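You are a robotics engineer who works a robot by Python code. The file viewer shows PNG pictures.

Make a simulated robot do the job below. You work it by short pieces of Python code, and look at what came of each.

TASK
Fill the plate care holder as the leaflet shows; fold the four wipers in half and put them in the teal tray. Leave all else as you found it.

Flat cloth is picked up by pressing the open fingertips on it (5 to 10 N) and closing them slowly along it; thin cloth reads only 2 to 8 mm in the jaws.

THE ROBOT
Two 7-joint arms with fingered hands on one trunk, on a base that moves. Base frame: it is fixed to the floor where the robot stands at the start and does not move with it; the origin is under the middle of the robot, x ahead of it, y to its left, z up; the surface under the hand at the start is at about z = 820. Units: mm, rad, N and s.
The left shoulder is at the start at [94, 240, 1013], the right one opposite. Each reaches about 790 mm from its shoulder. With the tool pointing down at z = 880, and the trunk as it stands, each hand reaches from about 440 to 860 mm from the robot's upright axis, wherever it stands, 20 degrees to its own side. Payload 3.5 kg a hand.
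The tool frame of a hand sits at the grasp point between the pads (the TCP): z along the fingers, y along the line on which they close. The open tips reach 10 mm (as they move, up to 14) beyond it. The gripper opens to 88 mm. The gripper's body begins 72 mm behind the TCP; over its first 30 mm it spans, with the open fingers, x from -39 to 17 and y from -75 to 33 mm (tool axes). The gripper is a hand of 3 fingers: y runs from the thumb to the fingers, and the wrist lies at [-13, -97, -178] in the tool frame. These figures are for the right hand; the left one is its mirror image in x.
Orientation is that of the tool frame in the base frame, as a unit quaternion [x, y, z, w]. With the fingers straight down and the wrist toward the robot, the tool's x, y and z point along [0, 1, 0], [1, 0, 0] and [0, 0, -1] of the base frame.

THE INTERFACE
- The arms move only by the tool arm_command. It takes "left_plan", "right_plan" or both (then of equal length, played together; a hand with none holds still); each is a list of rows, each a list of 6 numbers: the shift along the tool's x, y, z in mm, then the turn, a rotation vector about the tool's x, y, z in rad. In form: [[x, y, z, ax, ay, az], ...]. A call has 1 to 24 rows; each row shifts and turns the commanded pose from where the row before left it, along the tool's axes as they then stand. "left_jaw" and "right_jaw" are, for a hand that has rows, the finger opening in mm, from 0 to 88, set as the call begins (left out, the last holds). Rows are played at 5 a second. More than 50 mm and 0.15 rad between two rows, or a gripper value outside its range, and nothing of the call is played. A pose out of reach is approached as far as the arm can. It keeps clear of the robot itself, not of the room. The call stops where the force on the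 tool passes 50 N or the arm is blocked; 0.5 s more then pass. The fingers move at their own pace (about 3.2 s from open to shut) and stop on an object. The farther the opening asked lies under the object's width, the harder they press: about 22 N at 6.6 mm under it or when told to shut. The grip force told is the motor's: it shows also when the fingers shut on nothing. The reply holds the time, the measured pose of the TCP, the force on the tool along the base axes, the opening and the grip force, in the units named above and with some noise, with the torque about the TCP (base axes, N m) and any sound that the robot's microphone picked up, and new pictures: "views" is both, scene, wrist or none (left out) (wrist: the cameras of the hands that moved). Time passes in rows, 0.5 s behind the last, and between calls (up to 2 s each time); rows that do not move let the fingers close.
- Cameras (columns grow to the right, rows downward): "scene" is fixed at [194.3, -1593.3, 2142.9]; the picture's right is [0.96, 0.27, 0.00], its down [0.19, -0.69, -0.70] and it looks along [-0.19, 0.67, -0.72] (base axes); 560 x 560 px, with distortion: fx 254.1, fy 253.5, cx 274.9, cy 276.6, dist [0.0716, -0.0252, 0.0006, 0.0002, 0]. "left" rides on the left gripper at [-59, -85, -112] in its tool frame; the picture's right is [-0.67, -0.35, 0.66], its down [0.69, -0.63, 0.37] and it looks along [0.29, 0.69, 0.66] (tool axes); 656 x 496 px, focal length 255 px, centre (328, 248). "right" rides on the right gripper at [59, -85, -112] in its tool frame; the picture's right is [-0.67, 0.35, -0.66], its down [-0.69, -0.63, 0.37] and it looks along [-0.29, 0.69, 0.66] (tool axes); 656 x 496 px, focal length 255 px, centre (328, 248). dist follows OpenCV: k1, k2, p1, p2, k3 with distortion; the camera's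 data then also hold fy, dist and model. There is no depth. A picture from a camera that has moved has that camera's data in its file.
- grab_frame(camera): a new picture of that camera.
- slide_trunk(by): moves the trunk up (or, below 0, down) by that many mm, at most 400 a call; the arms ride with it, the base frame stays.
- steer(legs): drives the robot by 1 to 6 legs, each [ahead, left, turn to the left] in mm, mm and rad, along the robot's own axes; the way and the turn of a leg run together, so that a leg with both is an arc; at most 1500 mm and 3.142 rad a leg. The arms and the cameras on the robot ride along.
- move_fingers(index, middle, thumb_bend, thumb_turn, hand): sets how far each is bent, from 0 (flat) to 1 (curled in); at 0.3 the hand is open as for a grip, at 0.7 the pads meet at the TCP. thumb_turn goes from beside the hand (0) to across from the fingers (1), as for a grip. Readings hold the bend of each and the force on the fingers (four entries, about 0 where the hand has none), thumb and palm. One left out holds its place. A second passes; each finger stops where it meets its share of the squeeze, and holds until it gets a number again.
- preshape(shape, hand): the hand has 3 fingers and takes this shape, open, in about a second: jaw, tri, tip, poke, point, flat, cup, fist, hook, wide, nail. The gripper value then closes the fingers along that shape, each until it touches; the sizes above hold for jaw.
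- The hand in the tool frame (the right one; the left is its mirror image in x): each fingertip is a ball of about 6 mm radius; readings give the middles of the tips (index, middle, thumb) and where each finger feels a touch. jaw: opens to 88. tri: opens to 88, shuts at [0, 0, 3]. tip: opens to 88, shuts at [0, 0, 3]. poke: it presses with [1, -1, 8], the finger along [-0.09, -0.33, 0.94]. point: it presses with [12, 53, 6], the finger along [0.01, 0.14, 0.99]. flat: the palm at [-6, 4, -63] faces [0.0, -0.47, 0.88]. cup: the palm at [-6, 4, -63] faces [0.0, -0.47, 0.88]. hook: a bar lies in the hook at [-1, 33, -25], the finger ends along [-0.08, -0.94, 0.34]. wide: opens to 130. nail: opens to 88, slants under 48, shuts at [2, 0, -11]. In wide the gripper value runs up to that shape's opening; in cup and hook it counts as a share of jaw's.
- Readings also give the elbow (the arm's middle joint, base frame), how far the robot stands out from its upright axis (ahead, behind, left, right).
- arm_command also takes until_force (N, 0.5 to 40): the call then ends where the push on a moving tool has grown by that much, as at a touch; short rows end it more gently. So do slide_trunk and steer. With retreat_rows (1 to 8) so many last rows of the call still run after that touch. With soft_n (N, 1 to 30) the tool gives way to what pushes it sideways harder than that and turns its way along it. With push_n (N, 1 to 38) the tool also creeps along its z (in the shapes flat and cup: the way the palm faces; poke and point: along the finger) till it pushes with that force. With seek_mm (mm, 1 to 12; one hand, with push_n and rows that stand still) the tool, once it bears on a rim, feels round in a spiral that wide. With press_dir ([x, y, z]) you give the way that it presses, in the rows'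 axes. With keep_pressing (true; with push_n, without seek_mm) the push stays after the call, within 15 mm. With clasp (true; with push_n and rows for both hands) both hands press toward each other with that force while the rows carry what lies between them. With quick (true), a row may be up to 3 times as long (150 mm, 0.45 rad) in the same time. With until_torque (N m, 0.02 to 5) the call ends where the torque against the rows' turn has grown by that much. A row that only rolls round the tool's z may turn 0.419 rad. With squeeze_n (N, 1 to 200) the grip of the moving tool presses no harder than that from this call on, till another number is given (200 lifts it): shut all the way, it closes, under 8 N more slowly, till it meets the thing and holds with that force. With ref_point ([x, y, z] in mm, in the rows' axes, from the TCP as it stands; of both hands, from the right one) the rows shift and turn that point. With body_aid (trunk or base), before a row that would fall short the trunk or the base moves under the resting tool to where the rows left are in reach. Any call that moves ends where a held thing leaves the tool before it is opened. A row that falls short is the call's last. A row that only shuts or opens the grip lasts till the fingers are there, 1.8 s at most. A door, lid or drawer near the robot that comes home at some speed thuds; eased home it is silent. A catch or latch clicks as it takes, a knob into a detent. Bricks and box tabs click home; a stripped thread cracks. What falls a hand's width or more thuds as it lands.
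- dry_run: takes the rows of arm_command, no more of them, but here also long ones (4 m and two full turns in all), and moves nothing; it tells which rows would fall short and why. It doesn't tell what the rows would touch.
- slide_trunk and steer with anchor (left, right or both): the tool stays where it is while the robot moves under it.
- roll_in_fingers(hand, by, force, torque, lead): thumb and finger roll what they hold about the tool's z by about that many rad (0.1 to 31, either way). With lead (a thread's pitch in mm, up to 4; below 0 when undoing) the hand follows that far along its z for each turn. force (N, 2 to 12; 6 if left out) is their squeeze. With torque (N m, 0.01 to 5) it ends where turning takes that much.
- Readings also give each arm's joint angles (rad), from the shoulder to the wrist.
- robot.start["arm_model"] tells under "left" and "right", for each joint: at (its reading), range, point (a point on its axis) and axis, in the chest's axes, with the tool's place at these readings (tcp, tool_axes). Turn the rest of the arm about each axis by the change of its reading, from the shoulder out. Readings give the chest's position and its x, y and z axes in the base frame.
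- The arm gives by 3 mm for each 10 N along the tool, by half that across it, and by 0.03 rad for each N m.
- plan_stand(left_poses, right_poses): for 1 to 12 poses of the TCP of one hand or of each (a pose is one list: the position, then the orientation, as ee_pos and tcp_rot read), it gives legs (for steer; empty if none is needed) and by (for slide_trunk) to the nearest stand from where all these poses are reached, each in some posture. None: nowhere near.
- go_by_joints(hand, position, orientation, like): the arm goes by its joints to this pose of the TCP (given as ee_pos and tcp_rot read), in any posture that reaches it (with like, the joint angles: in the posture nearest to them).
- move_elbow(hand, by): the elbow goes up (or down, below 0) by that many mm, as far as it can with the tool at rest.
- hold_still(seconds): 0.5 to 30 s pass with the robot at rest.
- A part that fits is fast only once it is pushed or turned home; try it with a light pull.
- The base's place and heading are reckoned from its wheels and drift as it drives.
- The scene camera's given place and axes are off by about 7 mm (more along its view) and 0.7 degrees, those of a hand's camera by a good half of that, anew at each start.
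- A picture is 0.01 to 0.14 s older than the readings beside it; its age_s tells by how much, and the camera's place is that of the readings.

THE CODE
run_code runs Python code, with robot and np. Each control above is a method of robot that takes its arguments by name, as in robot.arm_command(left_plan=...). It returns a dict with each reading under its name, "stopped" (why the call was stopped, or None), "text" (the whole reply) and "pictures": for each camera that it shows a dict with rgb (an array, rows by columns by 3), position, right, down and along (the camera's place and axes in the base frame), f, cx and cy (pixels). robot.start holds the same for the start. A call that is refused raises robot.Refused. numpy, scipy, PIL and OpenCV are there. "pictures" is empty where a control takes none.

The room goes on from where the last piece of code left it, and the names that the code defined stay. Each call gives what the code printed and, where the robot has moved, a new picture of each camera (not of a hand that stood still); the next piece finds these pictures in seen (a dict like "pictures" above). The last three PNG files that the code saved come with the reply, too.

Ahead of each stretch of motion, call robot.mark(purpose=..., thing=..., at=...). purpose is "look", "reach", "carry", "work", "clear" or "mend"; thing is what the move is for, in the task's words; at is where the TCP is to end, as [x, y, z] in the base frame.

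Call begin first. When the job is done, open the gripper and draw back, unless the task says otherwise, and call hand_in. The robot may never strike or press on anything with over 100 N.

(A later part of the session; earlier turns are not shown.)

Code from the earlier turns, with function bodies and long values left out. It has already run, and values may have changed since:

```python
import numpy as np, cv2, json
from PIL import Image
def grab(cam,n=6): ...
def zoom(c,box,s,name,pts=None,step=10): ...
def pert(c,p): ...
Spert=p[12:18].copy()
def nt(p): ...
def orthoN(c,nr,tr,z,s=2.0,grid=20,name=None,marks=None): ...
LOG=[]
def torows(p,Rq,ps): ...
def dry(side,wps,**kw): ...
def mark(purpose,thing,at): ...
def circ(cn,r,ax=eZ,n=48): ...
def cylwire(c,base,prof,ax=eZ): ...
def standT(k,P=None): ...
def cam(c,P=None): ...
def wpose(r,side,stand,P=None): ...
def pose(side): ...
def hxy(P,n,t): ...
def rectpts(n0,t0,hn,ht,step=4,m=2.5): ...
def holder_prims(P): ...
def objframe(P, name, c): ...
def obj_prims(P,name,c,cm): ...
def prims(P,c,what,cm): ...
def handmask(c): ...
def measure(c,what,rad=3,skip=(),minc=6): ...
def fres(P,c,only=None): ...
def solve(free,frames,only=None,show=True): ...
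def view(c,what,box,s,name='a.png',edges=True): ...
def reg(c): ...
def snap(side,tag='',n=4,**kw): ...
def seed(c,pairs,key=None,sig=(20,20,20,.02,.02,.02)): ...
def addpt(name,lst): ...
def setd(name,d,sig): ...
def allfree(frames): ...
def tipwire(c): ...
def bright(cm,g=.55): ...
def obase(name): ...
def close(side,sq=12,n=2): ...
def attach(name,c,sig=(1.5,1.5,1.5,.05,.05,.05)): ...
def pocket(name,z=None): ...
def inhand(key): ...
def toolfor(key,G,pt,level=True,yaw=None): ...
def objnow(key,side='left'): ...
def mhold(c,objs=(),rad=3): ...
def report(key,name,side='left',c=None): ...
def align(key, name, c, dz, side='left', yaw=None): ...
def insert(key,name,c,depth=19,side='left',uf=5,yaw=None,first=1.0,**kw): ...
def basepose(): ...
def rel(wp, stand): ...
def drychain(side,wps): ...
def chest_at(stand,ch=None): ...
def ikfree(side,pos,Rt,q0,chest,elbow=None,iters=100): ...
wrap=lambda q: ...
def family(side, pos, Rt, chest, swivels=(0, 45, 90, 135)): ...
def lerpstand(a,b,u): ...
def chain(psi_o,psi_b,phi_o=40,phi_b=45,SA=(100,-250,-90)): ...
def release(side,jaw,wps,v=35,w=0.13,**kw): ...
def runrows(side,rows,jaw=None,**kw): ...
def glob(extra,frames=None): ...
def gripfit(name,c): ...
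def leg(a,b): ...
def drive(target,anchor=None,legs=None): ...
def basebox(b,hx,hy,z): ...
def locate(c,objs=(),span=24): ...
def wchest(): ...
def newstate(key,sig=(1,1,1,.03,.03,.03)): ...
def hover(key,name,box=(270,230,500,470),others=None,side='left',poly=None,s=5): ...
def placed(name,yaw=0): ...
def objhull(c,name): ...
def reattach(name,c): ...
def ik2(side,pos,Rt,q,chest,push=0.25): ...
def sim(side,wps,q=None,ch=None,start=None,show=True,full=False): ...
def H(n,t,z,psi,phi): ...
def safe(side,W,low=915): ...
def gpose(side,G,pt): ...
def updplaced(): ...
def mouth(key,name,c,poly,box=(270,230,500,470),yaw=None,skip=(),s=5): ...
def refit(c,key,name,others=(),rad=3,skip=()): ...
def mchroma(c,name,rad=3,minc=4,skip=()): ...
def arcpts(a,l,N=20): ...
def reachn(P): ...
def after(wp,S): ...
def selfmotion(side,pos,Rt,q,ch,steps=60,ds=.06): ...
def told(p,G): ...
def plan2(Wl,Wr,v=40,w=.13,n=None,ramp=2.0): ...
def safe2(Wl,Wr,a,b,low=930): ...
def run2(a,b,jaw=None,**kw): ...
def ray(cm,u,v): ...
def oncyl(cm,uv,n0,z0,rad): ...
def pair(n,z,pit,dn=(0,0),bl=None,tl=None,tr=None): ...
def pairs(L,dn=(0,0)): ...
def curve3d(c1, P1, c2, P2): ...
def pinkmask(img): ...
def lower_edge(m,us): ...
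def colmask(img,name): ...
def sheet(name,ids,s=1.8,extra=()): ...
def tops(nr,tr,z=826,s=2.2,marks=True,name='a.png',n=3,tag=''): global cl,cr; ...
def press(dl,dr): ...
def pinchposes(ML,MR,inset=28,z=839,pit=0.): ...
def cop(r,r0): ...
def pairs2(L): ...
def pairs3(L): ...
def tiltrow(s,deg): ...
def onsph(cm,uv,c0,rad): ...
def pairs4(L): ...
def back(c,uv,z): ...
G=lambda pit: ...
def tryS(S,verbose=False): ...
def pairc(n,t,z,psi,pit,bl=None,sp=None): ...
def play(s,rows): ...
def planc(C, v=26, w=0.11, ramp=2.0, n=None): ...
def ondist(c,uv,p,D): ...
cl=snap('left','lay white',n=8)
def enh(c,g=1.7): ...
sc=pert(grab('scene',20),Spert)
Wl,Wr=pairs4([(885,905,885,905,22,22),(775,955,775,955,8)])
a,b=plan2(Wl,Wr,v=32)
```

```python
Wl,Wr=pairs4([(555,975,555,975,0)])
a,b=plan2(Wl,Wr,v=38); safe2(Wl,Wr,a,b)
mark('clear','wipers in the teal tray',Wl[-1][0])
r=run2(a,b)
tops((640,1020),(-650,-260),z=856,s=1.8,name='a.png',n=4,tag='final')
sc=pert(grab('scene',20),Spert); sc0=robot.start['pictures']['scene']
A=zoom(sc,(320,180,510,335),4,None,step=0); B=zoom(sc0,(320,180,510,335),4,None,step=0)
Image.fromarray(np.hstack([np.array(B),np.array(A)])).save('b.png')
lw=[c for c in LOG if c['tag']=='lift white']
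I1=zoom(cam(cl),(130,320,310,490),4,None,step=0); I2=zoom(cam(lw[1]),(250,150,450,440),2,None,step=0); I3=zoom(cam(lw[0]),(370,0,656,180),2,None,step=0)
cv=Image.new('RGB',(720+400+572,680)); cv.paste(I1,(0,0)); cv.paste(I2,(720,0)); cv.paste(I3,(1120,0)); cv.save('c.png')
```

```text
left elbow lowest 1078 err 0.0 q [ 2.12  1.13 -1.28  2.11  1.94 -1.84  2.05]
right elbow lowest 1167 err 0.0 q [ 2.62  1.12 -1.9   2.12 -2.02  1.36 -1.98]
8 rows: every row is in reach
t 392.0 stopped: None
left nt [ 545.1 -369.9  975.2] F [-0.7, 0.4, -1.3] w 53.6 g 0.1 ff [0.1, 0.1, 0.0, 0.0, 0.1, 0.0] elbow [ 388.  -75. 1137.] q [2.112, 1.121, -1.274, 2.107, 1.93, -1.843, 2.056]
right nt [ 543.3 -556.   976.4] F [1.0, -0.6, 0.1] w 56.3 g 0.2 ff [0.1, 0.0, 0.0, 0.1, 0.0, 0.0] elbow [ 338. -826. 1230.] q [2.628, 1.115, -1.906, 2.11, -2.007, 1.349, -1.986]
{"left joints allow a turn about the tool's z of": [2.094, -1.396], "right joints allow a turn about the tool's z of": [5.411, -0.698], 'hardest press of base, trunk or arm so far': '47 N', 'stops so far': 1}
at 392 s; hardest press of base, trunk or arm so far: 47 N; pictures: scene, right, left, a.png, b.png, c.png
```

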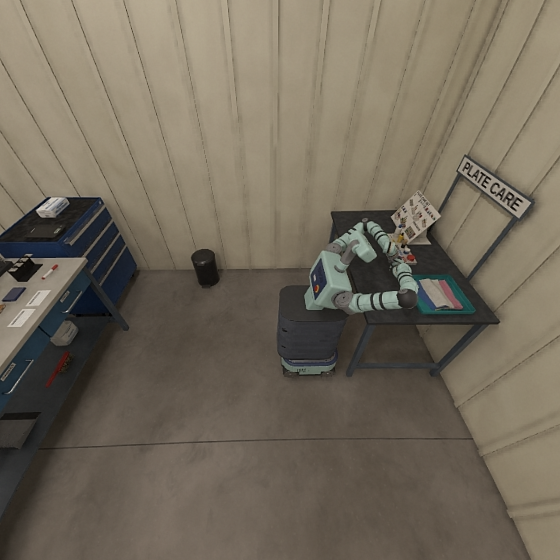

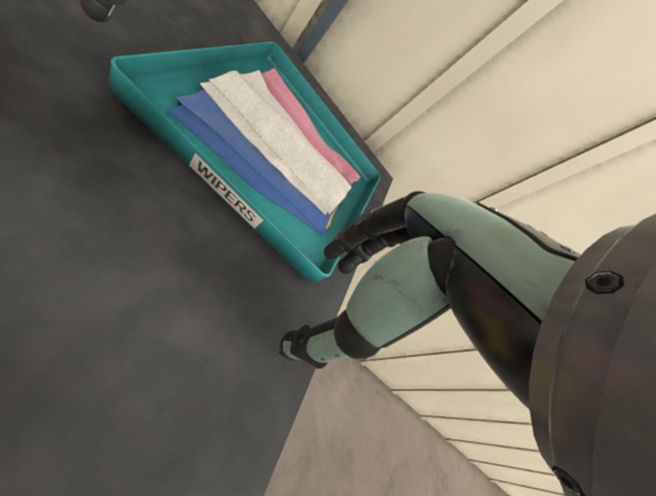

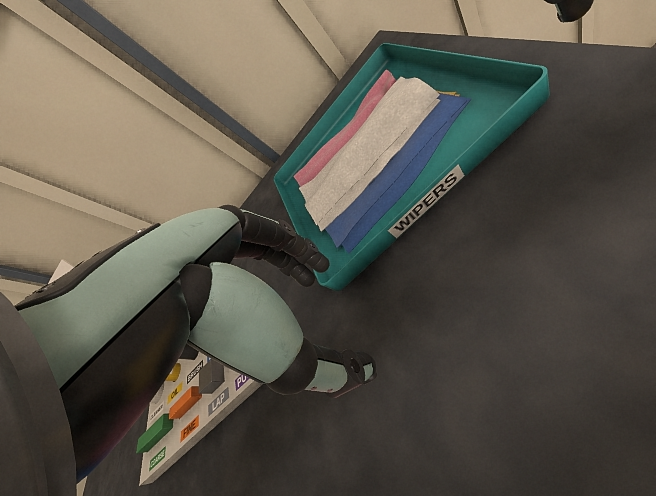

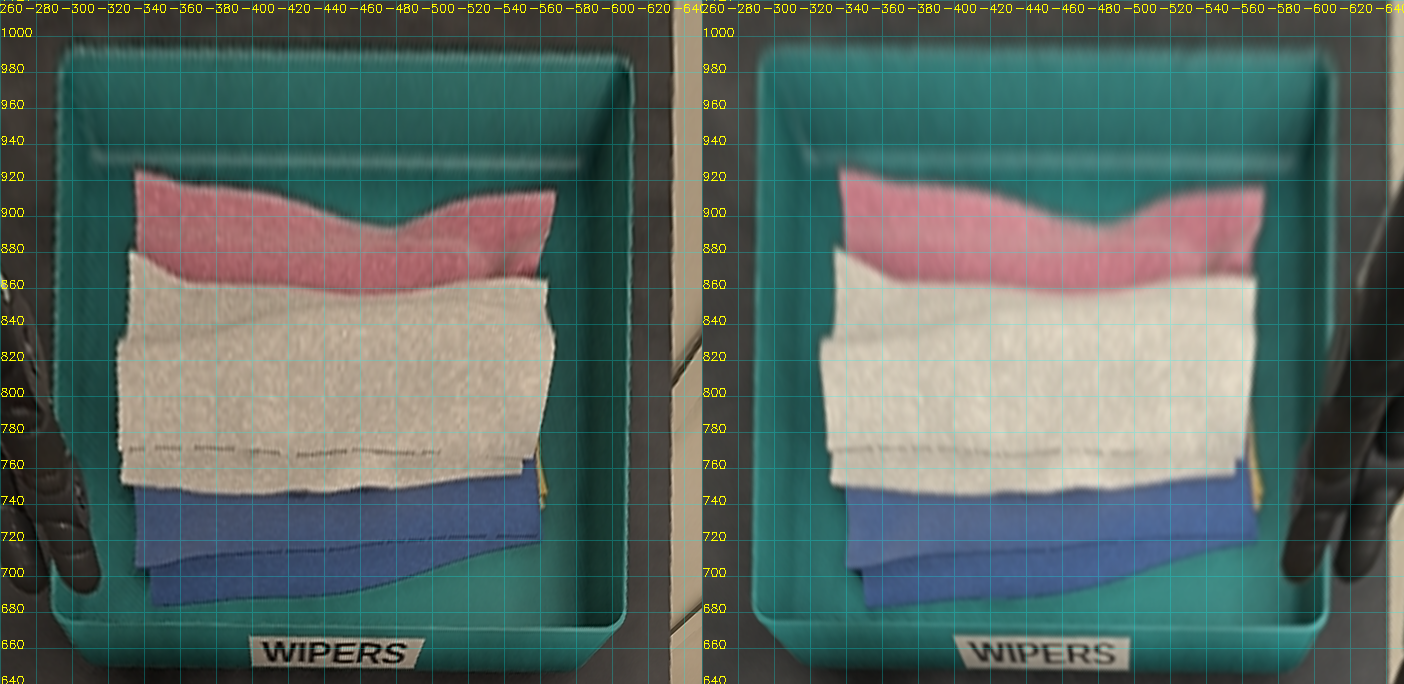

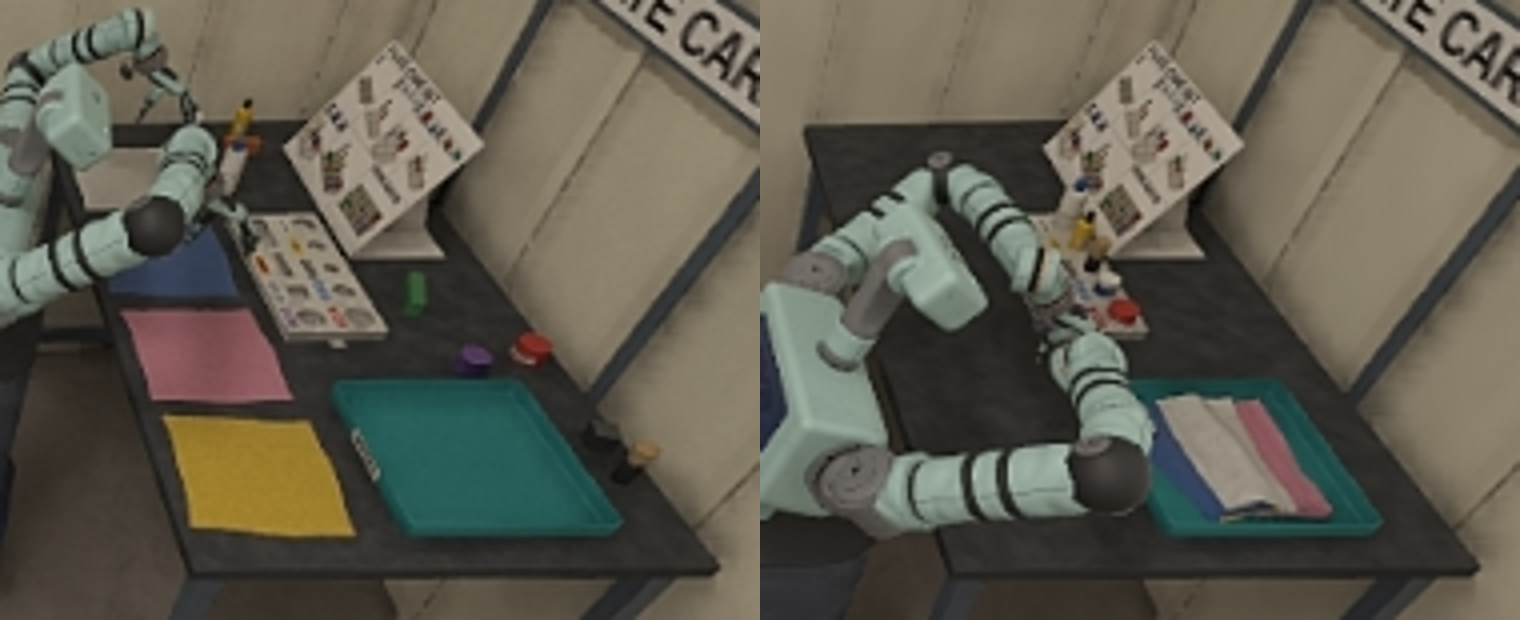

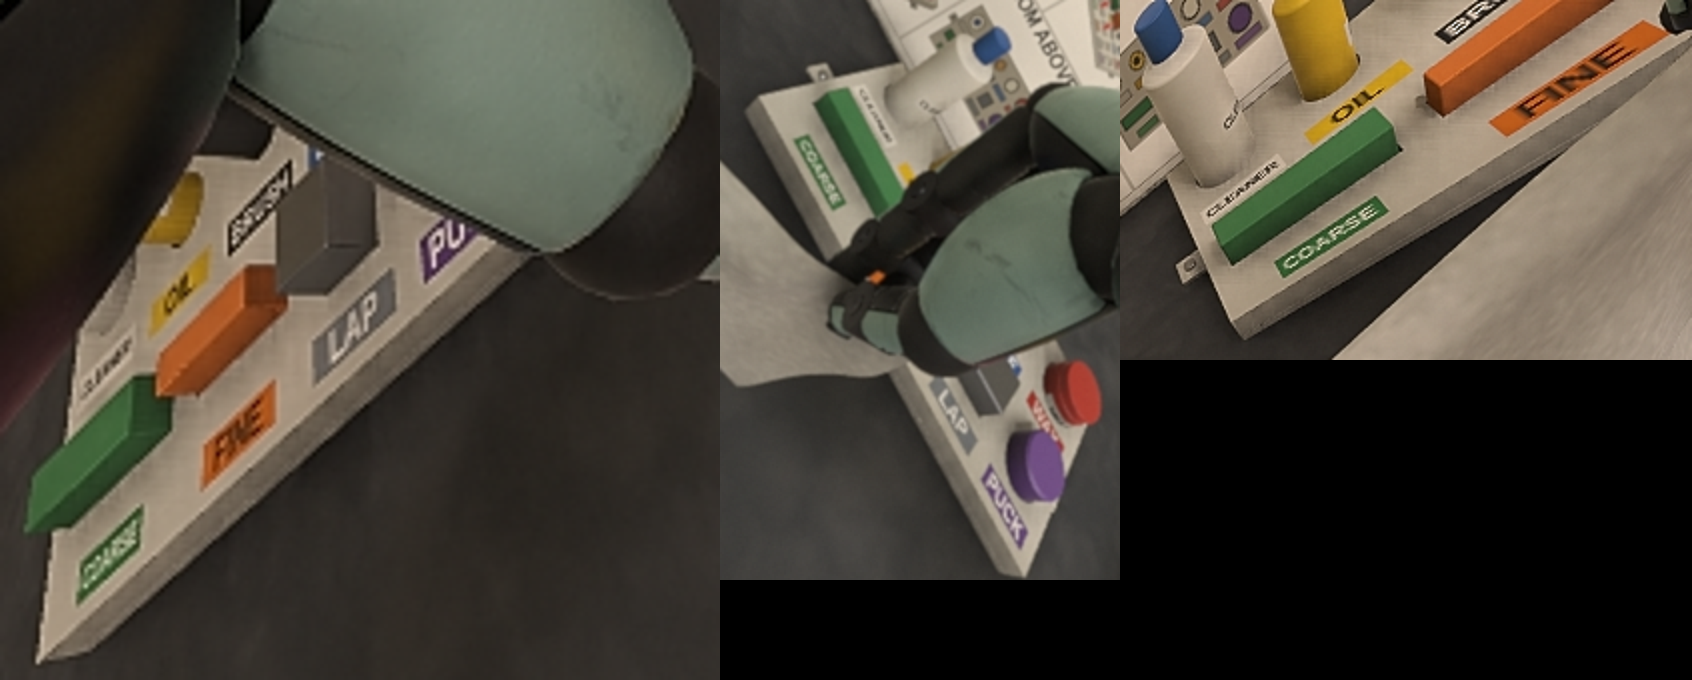

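```python
lwL=[c for c in LOG if c['tag']=='laid white' and c['side']=='left'][-1]
A=zoom(cam(lwL),(370,335,500,470),5,None,step=10); B=zoom(cam(cl),(300,200,375,268),10,None,step=10)
cv=Image.new('RGB',(1400,680)); cv.paste(A,(0,0)); cv.paste(B,(650,0)); cv.save('a.png')
def tri(obs):
    M=np.zeros((3,3));v=np.zeros(3)
    for c,uv in obs:
        c=cam(c); d=c['along']+c['right']*(uv[0]-c['cx'])/c['f']+c['down']*(uv[1]-c['cy'])/c['f']; d/=np.linalg.norm(d); Pm=np.eye(3)-np.outer(d,d); M+=Pm; v+=Pm@c['position']
    return nt(np.linalg.solve(M,v)).round(1)
print('blue top',tri([(lwL,(441,436)),(cl,(336,249))]),'blue lower',tri([(lwL,(470,457)),(cl,(346,255))]))
print('white top',tri([(lwL,(388,356)),(cl,(316,224))]),'white lower',tri([(lwL,(397,374)),(cl,(321,231))]))
```

```text
blue top [ 724.4 -326.7  834.8] blue lower [ 708.9 -333.6  827.6]
white top [ 790.2 -320.9  841.1] white lower [ 774.8 -319.8  836.7]
at 392 s; hardest press of base, trunk or arm so far: 47 N; pictures: a.png
```

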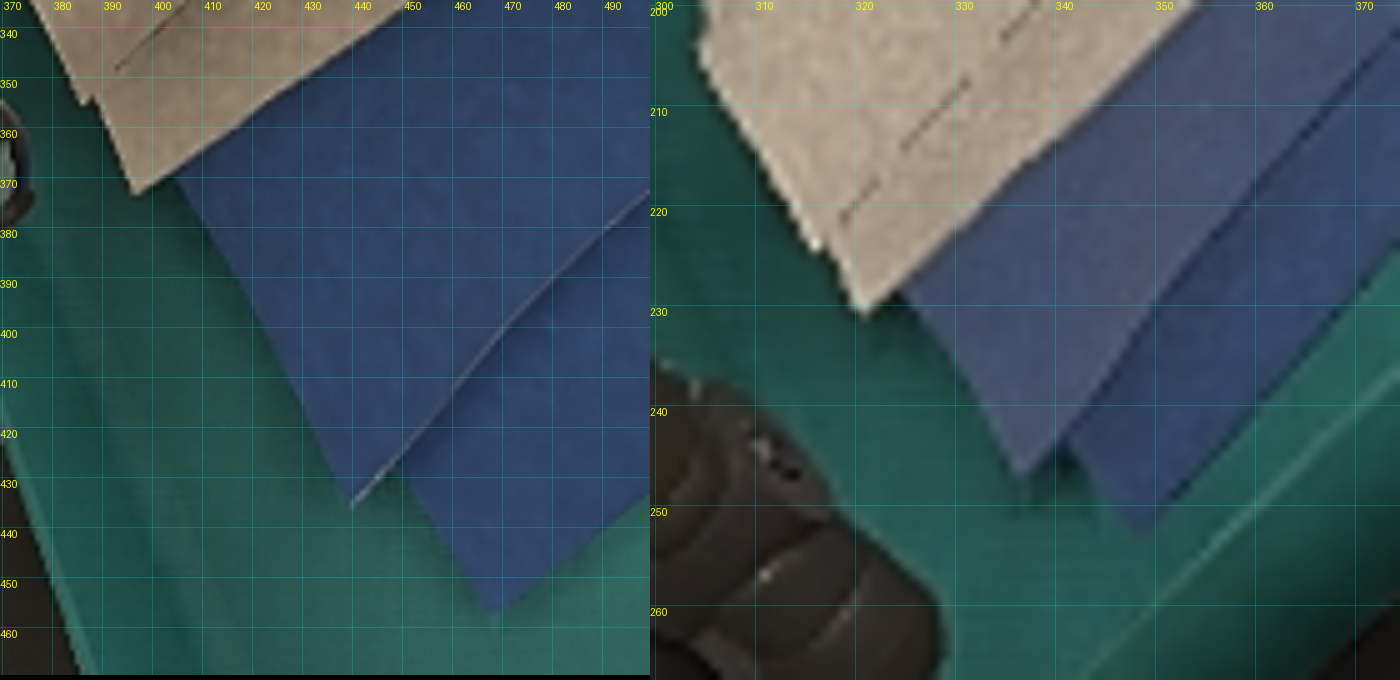

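Request:
hand_in()

```text
Handed in.
```

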